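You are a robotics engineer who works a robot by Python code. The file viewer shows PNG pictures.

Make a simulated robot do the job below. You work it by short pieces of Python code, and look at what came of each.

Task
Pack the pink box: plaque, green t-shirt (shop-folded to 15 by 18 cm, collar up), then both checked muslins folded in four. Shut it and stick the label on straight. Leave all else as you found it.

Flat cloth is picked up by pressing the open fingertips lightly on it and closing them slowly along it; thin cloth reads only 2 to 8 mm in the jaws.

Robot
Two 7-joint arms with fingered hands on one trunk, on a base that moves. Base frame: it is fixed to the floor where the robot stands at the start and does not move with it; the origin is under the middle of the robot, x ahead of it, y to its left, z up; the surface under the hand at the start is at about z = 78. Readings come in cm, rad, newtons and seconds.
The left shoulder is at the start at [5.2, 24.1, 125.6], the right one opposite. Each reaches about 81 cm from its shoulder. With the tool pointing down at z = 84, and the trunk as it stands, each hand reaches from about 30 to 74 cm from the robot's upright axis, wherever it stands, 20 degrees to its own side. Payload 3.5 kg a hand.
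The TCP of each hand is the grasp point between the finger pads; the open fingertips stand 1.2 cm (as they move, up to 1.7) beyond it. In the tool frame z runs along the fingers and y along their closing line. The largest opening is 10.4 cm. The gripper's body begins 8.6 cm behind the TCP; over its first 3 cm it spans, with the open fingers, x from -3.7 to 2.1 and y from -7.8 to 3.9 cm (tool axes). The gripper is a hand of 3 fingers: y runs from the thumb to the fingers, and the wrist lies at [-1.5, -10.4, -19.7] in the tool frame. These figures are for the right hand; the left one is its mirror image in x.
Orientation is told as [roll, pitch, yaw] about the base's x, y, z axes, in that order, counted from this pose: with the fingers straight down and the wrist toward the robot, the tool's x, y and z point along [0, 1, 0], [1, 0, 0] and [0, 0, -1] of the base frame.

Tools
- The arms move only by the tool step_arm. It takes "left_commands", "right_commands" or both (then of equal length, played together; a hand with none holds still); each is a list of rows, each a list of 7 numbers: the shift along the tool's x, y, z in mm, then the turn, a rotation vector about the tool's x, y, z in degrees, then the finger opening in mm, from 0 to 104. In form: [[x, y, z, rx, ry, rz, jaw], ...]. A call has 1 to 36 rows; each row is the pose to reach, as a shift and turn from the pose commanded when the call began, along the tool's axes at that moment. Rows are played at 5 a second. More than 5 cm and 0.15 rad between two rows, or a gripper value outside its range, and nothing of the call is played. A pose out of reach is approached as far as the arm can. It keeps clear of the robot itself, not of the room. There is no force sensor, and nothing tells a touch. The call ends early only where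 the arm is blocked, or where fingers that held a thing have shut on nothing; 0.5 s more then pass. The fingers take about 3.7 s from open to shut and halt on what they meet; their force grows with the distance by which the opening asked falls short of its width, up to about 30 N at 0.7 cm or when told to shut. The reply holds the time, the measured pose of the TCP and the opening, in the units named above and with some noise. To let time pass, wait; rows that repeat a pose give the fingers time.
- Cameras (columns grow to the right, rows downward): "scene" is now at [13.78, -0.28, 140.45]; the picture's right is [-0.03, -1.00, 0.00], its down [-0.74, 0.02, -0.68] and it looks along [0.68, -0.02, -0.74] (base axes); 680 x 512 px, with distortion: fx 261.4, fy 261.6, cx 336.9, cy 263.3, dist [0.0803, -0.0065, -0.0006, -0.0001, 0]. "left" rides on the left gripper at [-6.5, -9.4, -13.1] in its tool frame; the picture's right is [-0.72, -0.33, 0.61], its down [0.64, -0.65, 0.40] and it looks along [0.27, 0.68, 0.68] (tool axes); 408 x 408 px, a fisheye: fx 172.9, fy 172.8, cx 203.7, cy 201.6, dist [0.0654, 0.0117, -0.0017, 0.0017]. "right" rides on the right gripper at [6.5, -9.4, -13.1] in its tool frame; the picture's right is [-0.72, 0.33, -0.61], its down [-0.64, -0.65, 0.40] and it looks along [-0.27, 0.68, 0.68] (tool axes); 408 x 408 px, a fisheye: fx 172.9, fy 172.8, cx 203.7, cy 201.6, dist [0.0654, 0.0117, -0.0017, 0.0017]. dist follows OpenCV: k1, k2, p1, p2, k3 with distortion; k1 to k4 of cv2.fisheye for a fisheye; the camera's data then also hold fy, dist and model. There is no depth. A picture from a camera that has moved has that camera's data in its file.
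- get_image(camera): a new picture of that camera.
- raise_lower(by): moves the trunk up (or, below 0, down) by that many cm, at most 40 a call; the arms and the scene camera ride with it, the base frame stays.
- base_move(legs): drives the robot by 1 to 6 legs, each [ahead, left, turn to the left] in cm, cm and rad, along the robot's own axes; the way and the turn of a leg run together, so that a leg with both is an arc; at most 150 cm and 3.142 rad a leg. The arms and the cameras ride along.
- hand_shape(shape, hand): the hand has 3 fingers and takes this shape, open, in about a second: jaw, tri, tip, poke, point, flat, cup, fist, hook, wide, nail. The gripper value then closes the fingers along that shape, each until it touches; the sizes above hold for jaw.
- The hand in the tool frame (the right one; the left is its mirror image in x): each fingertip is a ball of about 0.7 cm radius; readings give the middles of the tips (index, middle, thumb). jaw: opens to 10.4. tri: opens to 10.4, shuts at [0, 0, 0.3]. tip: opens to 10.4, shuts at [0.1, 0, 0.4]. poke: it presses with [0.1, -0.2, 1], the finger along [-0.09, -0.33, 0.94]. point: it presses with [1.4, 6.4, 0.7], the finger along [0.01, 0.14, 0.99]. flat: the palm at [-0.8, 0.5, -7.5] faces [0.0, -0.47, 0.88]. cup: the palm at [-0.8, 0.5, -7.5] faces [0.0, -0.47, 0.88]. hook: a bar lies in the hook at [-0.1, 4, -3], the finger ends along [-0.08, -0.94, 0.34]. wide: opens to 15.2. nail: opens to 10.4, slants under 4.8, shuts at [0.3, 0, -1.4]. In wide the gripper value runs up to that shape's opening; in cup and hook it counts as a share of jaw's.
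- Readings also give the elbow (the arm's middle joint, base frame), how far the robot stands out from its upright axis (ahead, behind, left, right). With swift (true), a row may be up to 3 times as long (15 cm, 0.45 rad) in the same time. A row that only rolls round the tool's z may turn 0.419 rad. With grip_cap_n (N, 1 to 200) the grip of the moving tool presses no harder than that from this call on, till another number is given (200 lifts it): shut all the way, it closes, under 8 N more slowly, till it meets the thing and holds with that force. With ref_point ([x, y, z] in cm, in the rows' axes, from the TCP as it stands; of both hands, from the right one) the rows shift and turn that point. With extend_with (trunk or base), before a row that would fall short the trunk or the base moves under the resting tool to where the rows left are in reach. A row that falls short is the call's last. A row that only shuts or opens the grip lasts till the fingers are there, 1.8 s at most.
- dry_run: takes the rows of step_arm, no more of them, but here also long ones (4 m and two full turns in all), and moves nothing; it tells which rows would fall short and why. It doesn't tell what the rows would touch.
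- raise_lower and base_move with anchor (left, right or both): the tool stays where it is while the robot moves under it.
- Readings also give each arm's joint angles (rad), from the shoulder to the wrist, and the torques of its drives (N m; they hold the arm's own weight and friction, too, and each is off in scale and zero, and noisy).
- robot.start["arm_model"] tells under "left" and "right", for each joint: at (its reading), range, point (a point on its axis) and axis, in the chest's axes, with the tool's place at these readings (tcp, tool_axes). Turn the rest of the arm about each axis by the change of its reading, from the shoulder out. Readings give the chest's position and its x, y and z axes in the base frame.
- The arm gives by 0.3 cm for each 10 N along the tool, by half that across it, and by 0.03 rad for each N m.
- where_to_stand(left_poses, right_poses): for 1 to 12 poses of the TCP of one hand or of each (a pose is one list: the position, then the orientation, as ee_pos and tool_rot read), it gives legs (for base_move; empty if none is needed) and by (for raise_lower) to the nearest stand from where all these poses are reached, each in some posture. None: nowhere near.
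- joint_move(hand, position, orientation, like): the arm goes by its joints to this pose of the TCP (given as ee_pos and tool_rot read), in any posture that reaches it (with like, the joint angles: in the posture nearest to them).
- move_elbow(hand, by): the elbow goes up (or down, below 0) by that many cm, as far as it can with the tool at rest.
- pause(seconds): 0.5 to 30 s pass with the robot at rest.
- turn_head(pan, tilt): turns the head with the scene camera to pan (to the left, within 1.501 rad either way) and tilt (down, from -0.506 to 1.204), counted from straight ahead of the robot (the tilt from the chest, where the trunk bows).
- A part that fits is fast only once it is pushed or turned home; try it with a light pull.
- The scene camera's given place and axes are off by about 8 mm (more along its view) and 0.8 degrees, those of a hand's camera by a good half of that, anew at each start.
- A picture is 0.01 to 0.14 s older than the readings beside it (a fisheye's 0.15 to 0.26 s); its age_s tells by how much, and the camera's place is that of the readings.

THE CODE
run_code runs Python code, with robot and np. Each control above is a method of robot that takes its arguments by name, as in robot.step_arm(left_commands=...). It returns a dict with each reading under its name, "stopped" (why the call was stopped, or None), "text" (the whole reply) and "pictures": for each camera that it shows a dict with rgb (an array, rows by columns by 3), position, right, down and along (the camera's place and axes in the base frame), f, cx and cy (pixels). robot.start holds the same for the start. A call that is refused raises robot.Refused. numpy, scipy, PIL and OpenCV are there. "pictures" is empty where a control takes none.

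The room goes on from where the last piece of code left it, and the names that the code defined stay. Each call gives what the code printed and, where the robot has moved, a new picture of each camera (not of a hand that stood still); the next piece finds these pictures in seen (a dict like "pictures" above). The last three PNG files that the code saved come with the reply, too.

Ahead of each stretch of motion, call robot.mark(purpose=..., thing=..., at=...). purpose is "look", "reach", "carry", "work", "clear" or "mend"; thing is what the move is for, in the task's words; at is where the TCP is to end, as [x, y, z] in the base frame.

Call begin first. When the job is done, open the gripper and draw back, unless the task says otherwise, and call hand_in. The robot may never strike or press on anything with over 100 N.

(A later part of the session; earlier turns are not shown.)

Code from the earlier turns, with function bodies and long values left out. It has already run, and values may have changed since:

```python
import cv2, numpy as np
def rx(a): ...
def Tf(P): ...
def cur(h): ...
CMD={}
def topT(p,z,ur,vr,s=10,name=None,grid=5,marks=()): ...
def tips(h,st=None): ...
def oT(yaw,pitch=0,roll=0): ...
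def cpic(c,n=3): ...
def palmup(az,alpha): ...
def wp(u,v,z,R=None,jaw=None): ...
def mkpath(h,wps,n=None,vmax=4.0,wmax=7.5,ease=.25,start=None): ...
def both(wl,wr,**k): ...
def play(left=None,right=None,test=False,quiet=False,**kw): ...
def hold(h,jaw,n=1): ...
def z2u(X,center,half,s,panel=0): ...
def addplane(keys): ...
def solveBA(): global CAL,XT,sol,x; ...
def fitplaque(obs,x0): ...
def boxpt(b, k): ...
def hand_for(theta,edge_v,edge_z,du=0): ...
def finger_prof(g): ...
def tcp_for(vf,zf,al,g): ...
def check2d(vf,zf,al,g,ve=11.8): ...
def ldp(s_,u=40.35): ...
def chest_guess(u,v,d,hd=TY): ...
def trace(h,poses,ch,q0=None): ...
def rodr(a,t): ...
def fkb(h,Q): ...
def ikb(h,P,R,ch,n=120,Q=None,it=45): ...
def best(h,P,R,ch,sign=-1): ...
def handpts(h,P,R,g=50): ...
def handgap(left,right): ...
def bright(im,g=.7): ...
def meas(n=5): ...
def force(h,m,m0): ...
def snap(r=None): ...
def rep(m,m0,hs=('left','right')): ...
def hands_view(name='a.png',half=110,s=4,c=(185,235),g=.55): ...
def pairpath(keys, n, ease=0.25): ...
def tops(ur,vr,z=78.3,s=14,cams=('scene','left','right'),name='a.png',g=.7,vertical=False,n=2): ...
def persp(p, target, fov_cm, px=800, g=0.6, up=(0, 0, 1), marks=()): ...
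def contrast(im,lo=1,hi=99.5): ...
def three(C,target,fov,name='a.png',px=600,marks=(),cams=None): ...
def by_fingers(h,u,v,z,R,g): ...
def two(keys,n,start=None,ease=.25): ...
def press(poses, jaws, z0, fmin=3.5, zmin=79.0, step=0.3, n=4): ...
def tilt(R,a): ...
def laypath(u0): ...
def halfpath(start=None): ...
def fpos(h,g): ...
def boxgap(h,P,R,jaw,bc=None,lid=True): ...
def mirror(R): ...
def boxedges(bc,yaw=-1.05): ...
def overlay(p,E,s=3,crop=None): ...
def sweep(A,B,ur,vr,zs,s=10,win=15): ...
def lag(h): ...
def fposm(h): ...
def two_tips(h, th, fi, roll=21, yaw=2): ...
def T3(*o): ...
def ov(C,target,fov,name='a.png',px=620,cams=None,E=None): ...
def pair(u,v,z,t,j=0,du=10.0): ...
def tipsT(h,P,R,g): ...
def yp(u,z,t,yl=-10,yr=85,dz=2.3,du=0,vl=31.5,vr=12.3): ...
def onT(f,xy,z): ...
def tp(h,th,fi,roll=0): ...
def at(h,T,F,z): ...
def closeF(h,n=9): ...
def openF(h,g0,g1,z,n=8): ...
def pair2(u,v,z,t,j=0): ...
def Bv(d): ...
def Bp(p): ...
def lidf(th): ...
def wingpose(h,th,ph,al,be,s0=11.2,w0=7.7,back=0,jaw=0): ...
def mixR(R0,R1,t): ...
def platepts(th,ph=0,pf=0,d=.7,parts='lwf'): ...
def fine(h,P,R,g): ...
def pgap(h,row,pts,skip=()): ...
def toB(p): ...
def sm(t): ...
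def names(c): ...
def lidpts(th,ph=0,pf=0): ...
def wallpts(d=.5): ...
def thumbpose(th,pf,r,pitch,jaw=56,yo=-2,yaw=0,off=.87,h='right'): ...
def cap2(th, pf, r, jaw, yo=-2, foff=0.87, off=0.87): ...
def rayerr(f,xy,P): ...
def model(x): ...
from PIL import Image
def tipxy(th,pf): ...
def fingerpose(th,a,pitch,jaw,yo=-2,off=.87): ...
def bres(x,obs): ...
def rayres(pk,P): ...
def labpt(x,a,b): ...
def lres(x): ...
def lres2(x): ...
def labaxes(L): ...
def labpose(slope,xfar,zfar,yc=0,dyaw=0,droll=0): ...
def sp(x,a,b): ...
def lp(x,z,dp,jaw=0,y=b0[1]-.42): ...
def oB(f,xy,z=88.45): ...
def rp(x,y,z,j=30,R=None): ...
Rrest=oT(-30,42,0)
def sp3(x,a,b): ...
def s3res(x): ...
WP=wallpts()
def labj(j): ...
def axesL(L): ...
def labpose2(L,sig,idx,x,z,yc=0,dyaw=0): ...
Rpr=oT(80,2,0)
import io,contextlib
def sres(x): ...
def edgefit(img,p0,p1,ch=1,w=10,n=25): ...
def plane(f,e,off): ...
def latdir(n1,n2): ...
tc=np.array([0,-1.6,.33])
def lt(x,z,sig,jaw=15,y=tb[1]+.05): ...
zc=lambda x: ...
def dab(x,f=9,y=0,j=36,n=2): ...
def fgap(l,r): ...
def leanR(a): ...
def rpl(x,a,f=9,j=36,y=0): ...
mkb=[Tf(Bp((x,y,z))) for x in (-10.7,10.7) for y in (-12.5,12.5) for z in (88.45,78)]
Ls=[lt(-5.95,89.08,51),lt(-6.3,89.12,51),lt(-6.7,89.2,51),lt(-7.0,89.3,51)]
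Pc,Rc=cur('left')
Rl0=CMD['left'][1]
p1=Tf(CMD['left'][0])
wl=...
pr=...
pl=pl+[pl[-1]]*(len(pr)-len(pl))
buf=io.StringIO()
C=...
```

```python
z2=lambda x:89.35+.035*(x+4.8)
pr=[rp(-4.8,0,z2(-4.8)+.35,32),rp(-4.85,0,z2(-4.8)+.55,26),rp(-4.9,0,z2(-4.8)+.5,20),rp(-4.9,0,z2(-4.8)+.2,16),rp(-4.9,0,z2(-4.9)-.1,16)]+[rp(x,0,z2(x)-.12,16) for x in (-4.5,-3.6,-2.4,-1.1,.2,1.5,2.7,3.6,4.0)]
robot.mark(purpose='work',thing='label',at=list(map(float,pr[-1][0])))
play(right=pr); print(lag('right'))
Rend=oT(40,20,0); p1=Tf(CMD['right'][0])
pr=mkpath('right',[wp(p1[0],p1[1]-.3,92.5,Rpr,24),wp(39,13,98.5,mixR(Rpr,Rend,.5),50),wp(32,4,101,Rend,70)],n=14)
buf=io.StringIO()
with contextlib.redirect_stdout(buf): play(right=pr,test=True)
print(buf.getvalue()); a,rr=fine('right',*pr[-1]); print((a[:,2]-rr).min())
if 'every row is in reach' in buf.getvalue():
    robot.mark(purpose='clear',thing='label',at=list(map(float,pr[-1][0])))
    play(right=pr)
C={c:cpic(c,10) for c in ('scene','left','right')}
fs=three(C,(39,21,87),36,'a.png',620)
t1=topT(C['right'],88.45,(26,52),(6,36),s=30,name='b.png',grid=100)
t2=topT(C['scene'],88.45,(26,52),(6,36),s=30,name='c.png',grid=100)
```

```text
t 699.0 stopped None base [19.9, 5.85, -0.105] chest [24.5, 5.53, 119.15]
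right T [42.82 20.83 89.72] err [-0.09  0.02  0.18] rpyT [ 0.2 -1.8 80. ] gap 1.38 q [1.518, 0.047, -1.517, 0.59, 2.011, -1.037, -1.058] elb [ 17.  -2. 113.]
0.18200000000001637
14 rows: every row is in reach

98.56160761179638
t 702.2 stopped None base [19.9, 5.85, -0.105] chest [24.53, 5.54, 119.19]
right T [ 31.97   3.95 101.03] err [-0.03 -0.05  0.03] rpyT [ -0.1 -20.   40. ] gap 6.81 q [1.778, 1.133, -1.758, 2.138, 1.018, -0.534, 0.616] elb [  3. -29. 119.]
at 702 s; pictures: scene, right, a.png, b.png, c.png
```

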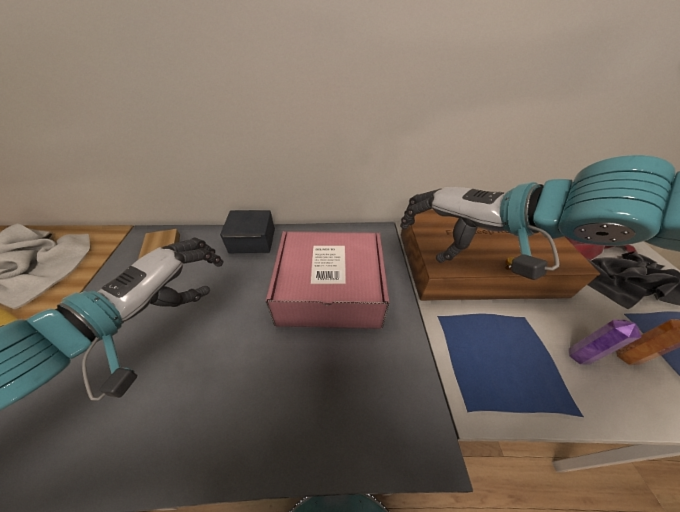

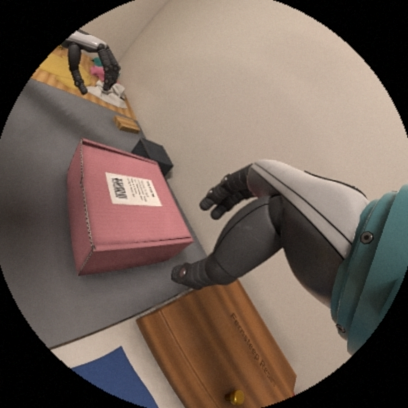

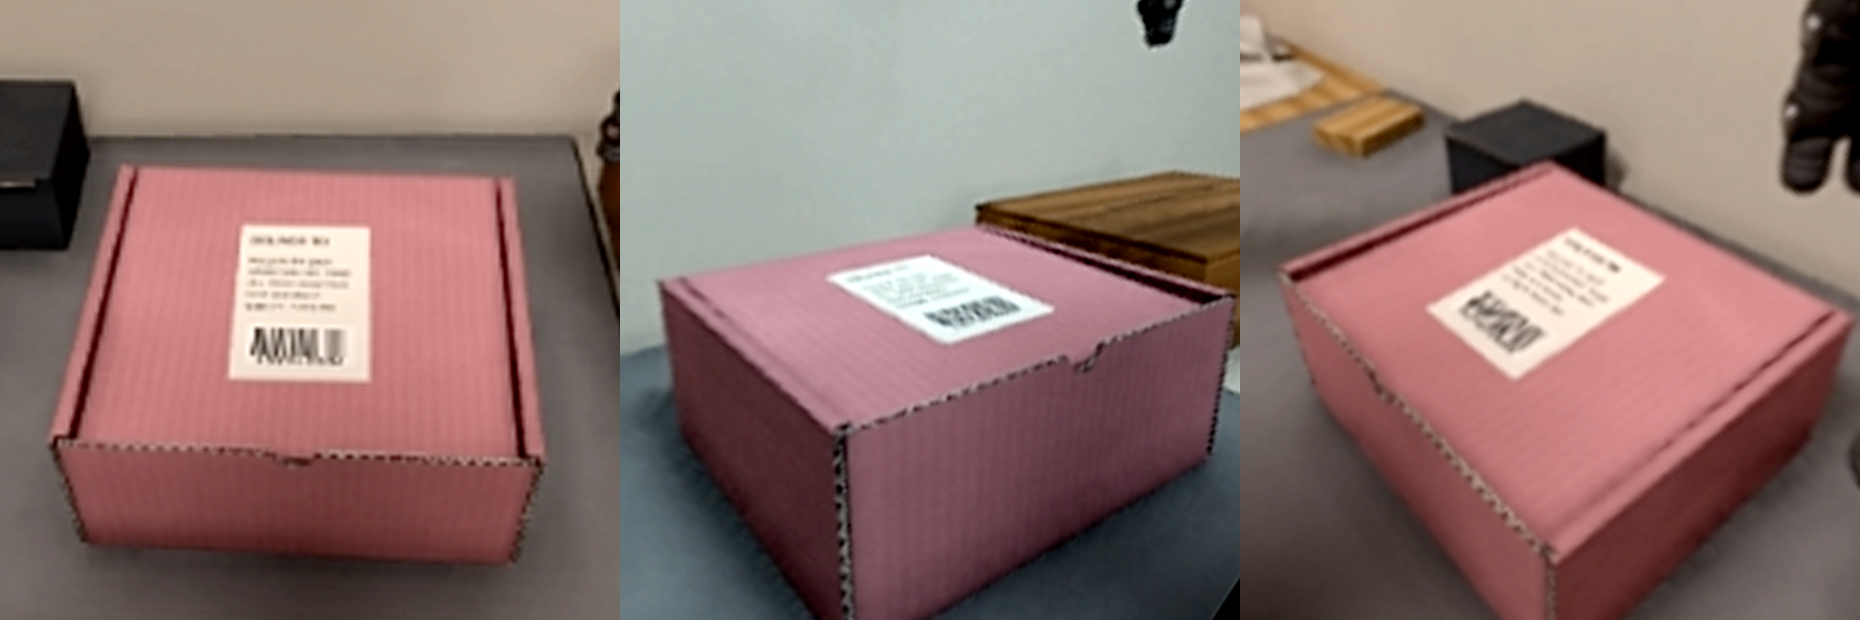

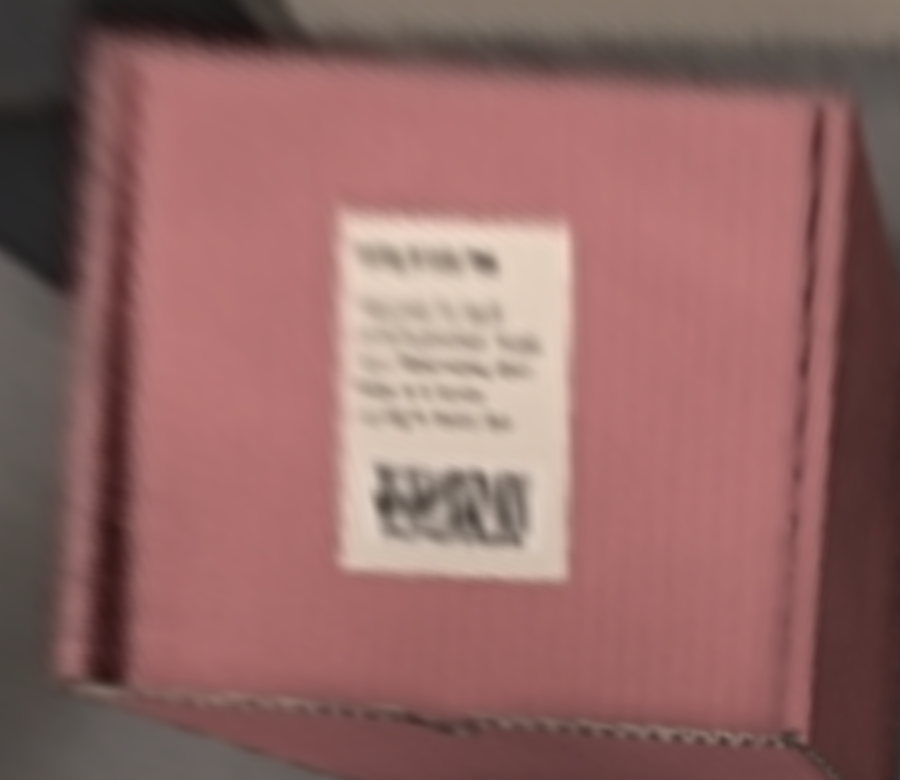

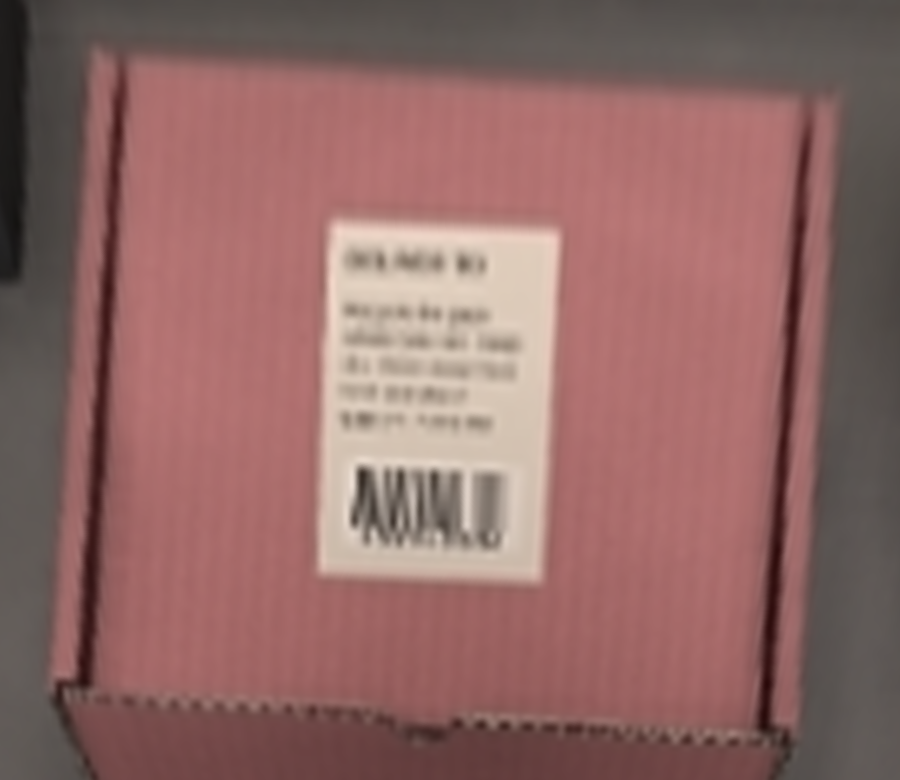

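```python
img=np.array(Image.open('c.png').convert('RGB')).astype(float)
def ang(e,vert): 
    d=e[1]-e[0]; return round(float(np.degrees(np.arctan2(-d[0],d[1]) if vert else np.arctan2(d[1],d[0]))),2)
print('label',ang(edgefit(img,(331,235),(320,560)),1),ang(edgefit(img,(559,245),(544,570)),1),ang(edgefit(img,(345,219),(545,228)),0),ang(edgefit(img,(335,575),(530,583)),0))
print('box',ang(edgefit(img,(90,80),(55,650),ch=0),1),ang(edgefit(img,(839,130),(802,700),ch=0),1),ang(edgefit(img,(150,55),(780,92),ch=0),0))
p0=robot.start['pictures']['scene']
topT(p0,78,(0,70),(-50,110),s=10,name='a.png',grid=20); topT(C['scene'],78,(0,70),(-50,110),s=10,name='b.png',grid=20)
Image.fromarray(np.vstack([np.array(Image.open('a.png').convert('RGB')),np.array(Image.open('b.png').convert('RGB'))])).save('c.png')
import os; os.remove('a.png'); os.remove('b.png')
```

```text
label 2.05 2.92 2.17 2.16
box 3.67 3.81 3.55
at 702 s; pictures: c.png
```

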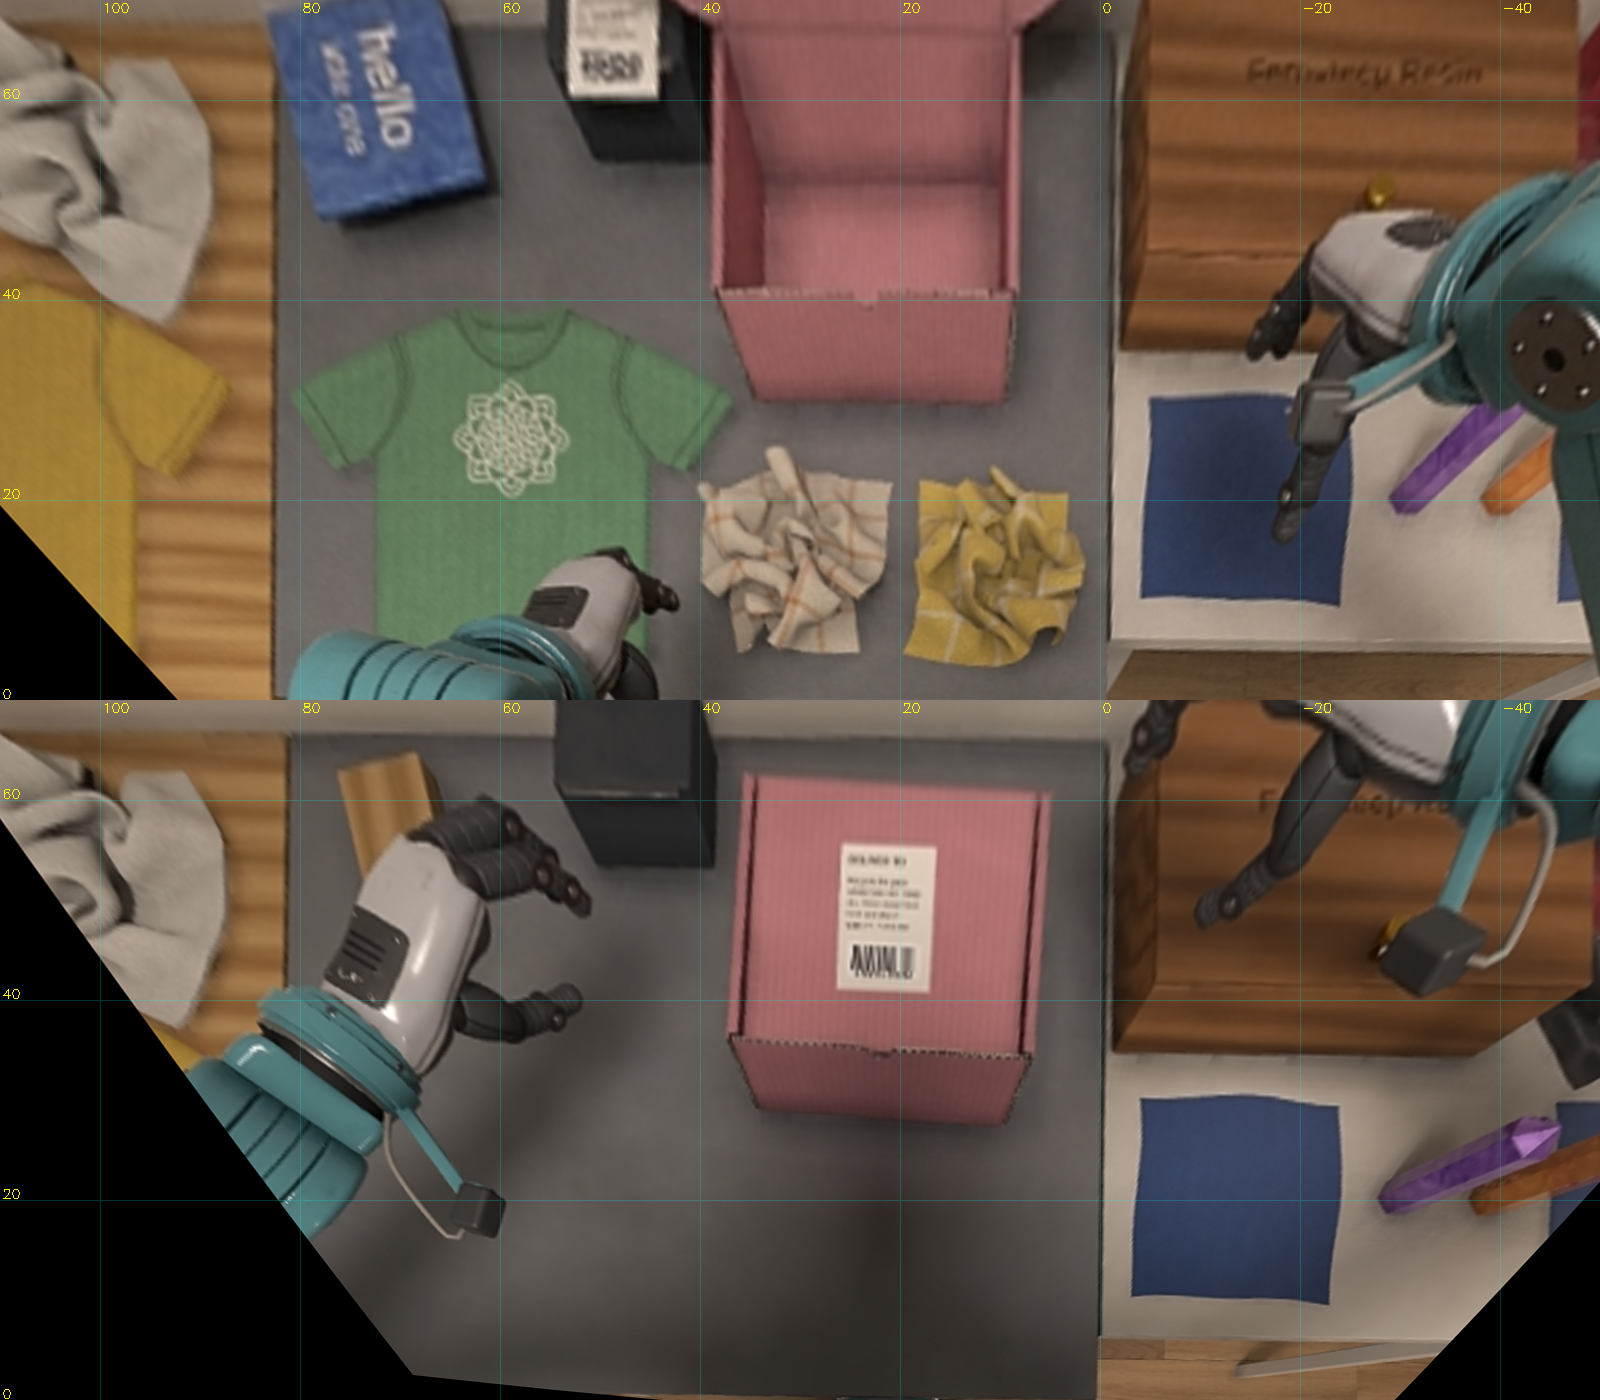

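Request:
hand_in()

```text
Handed in.
```

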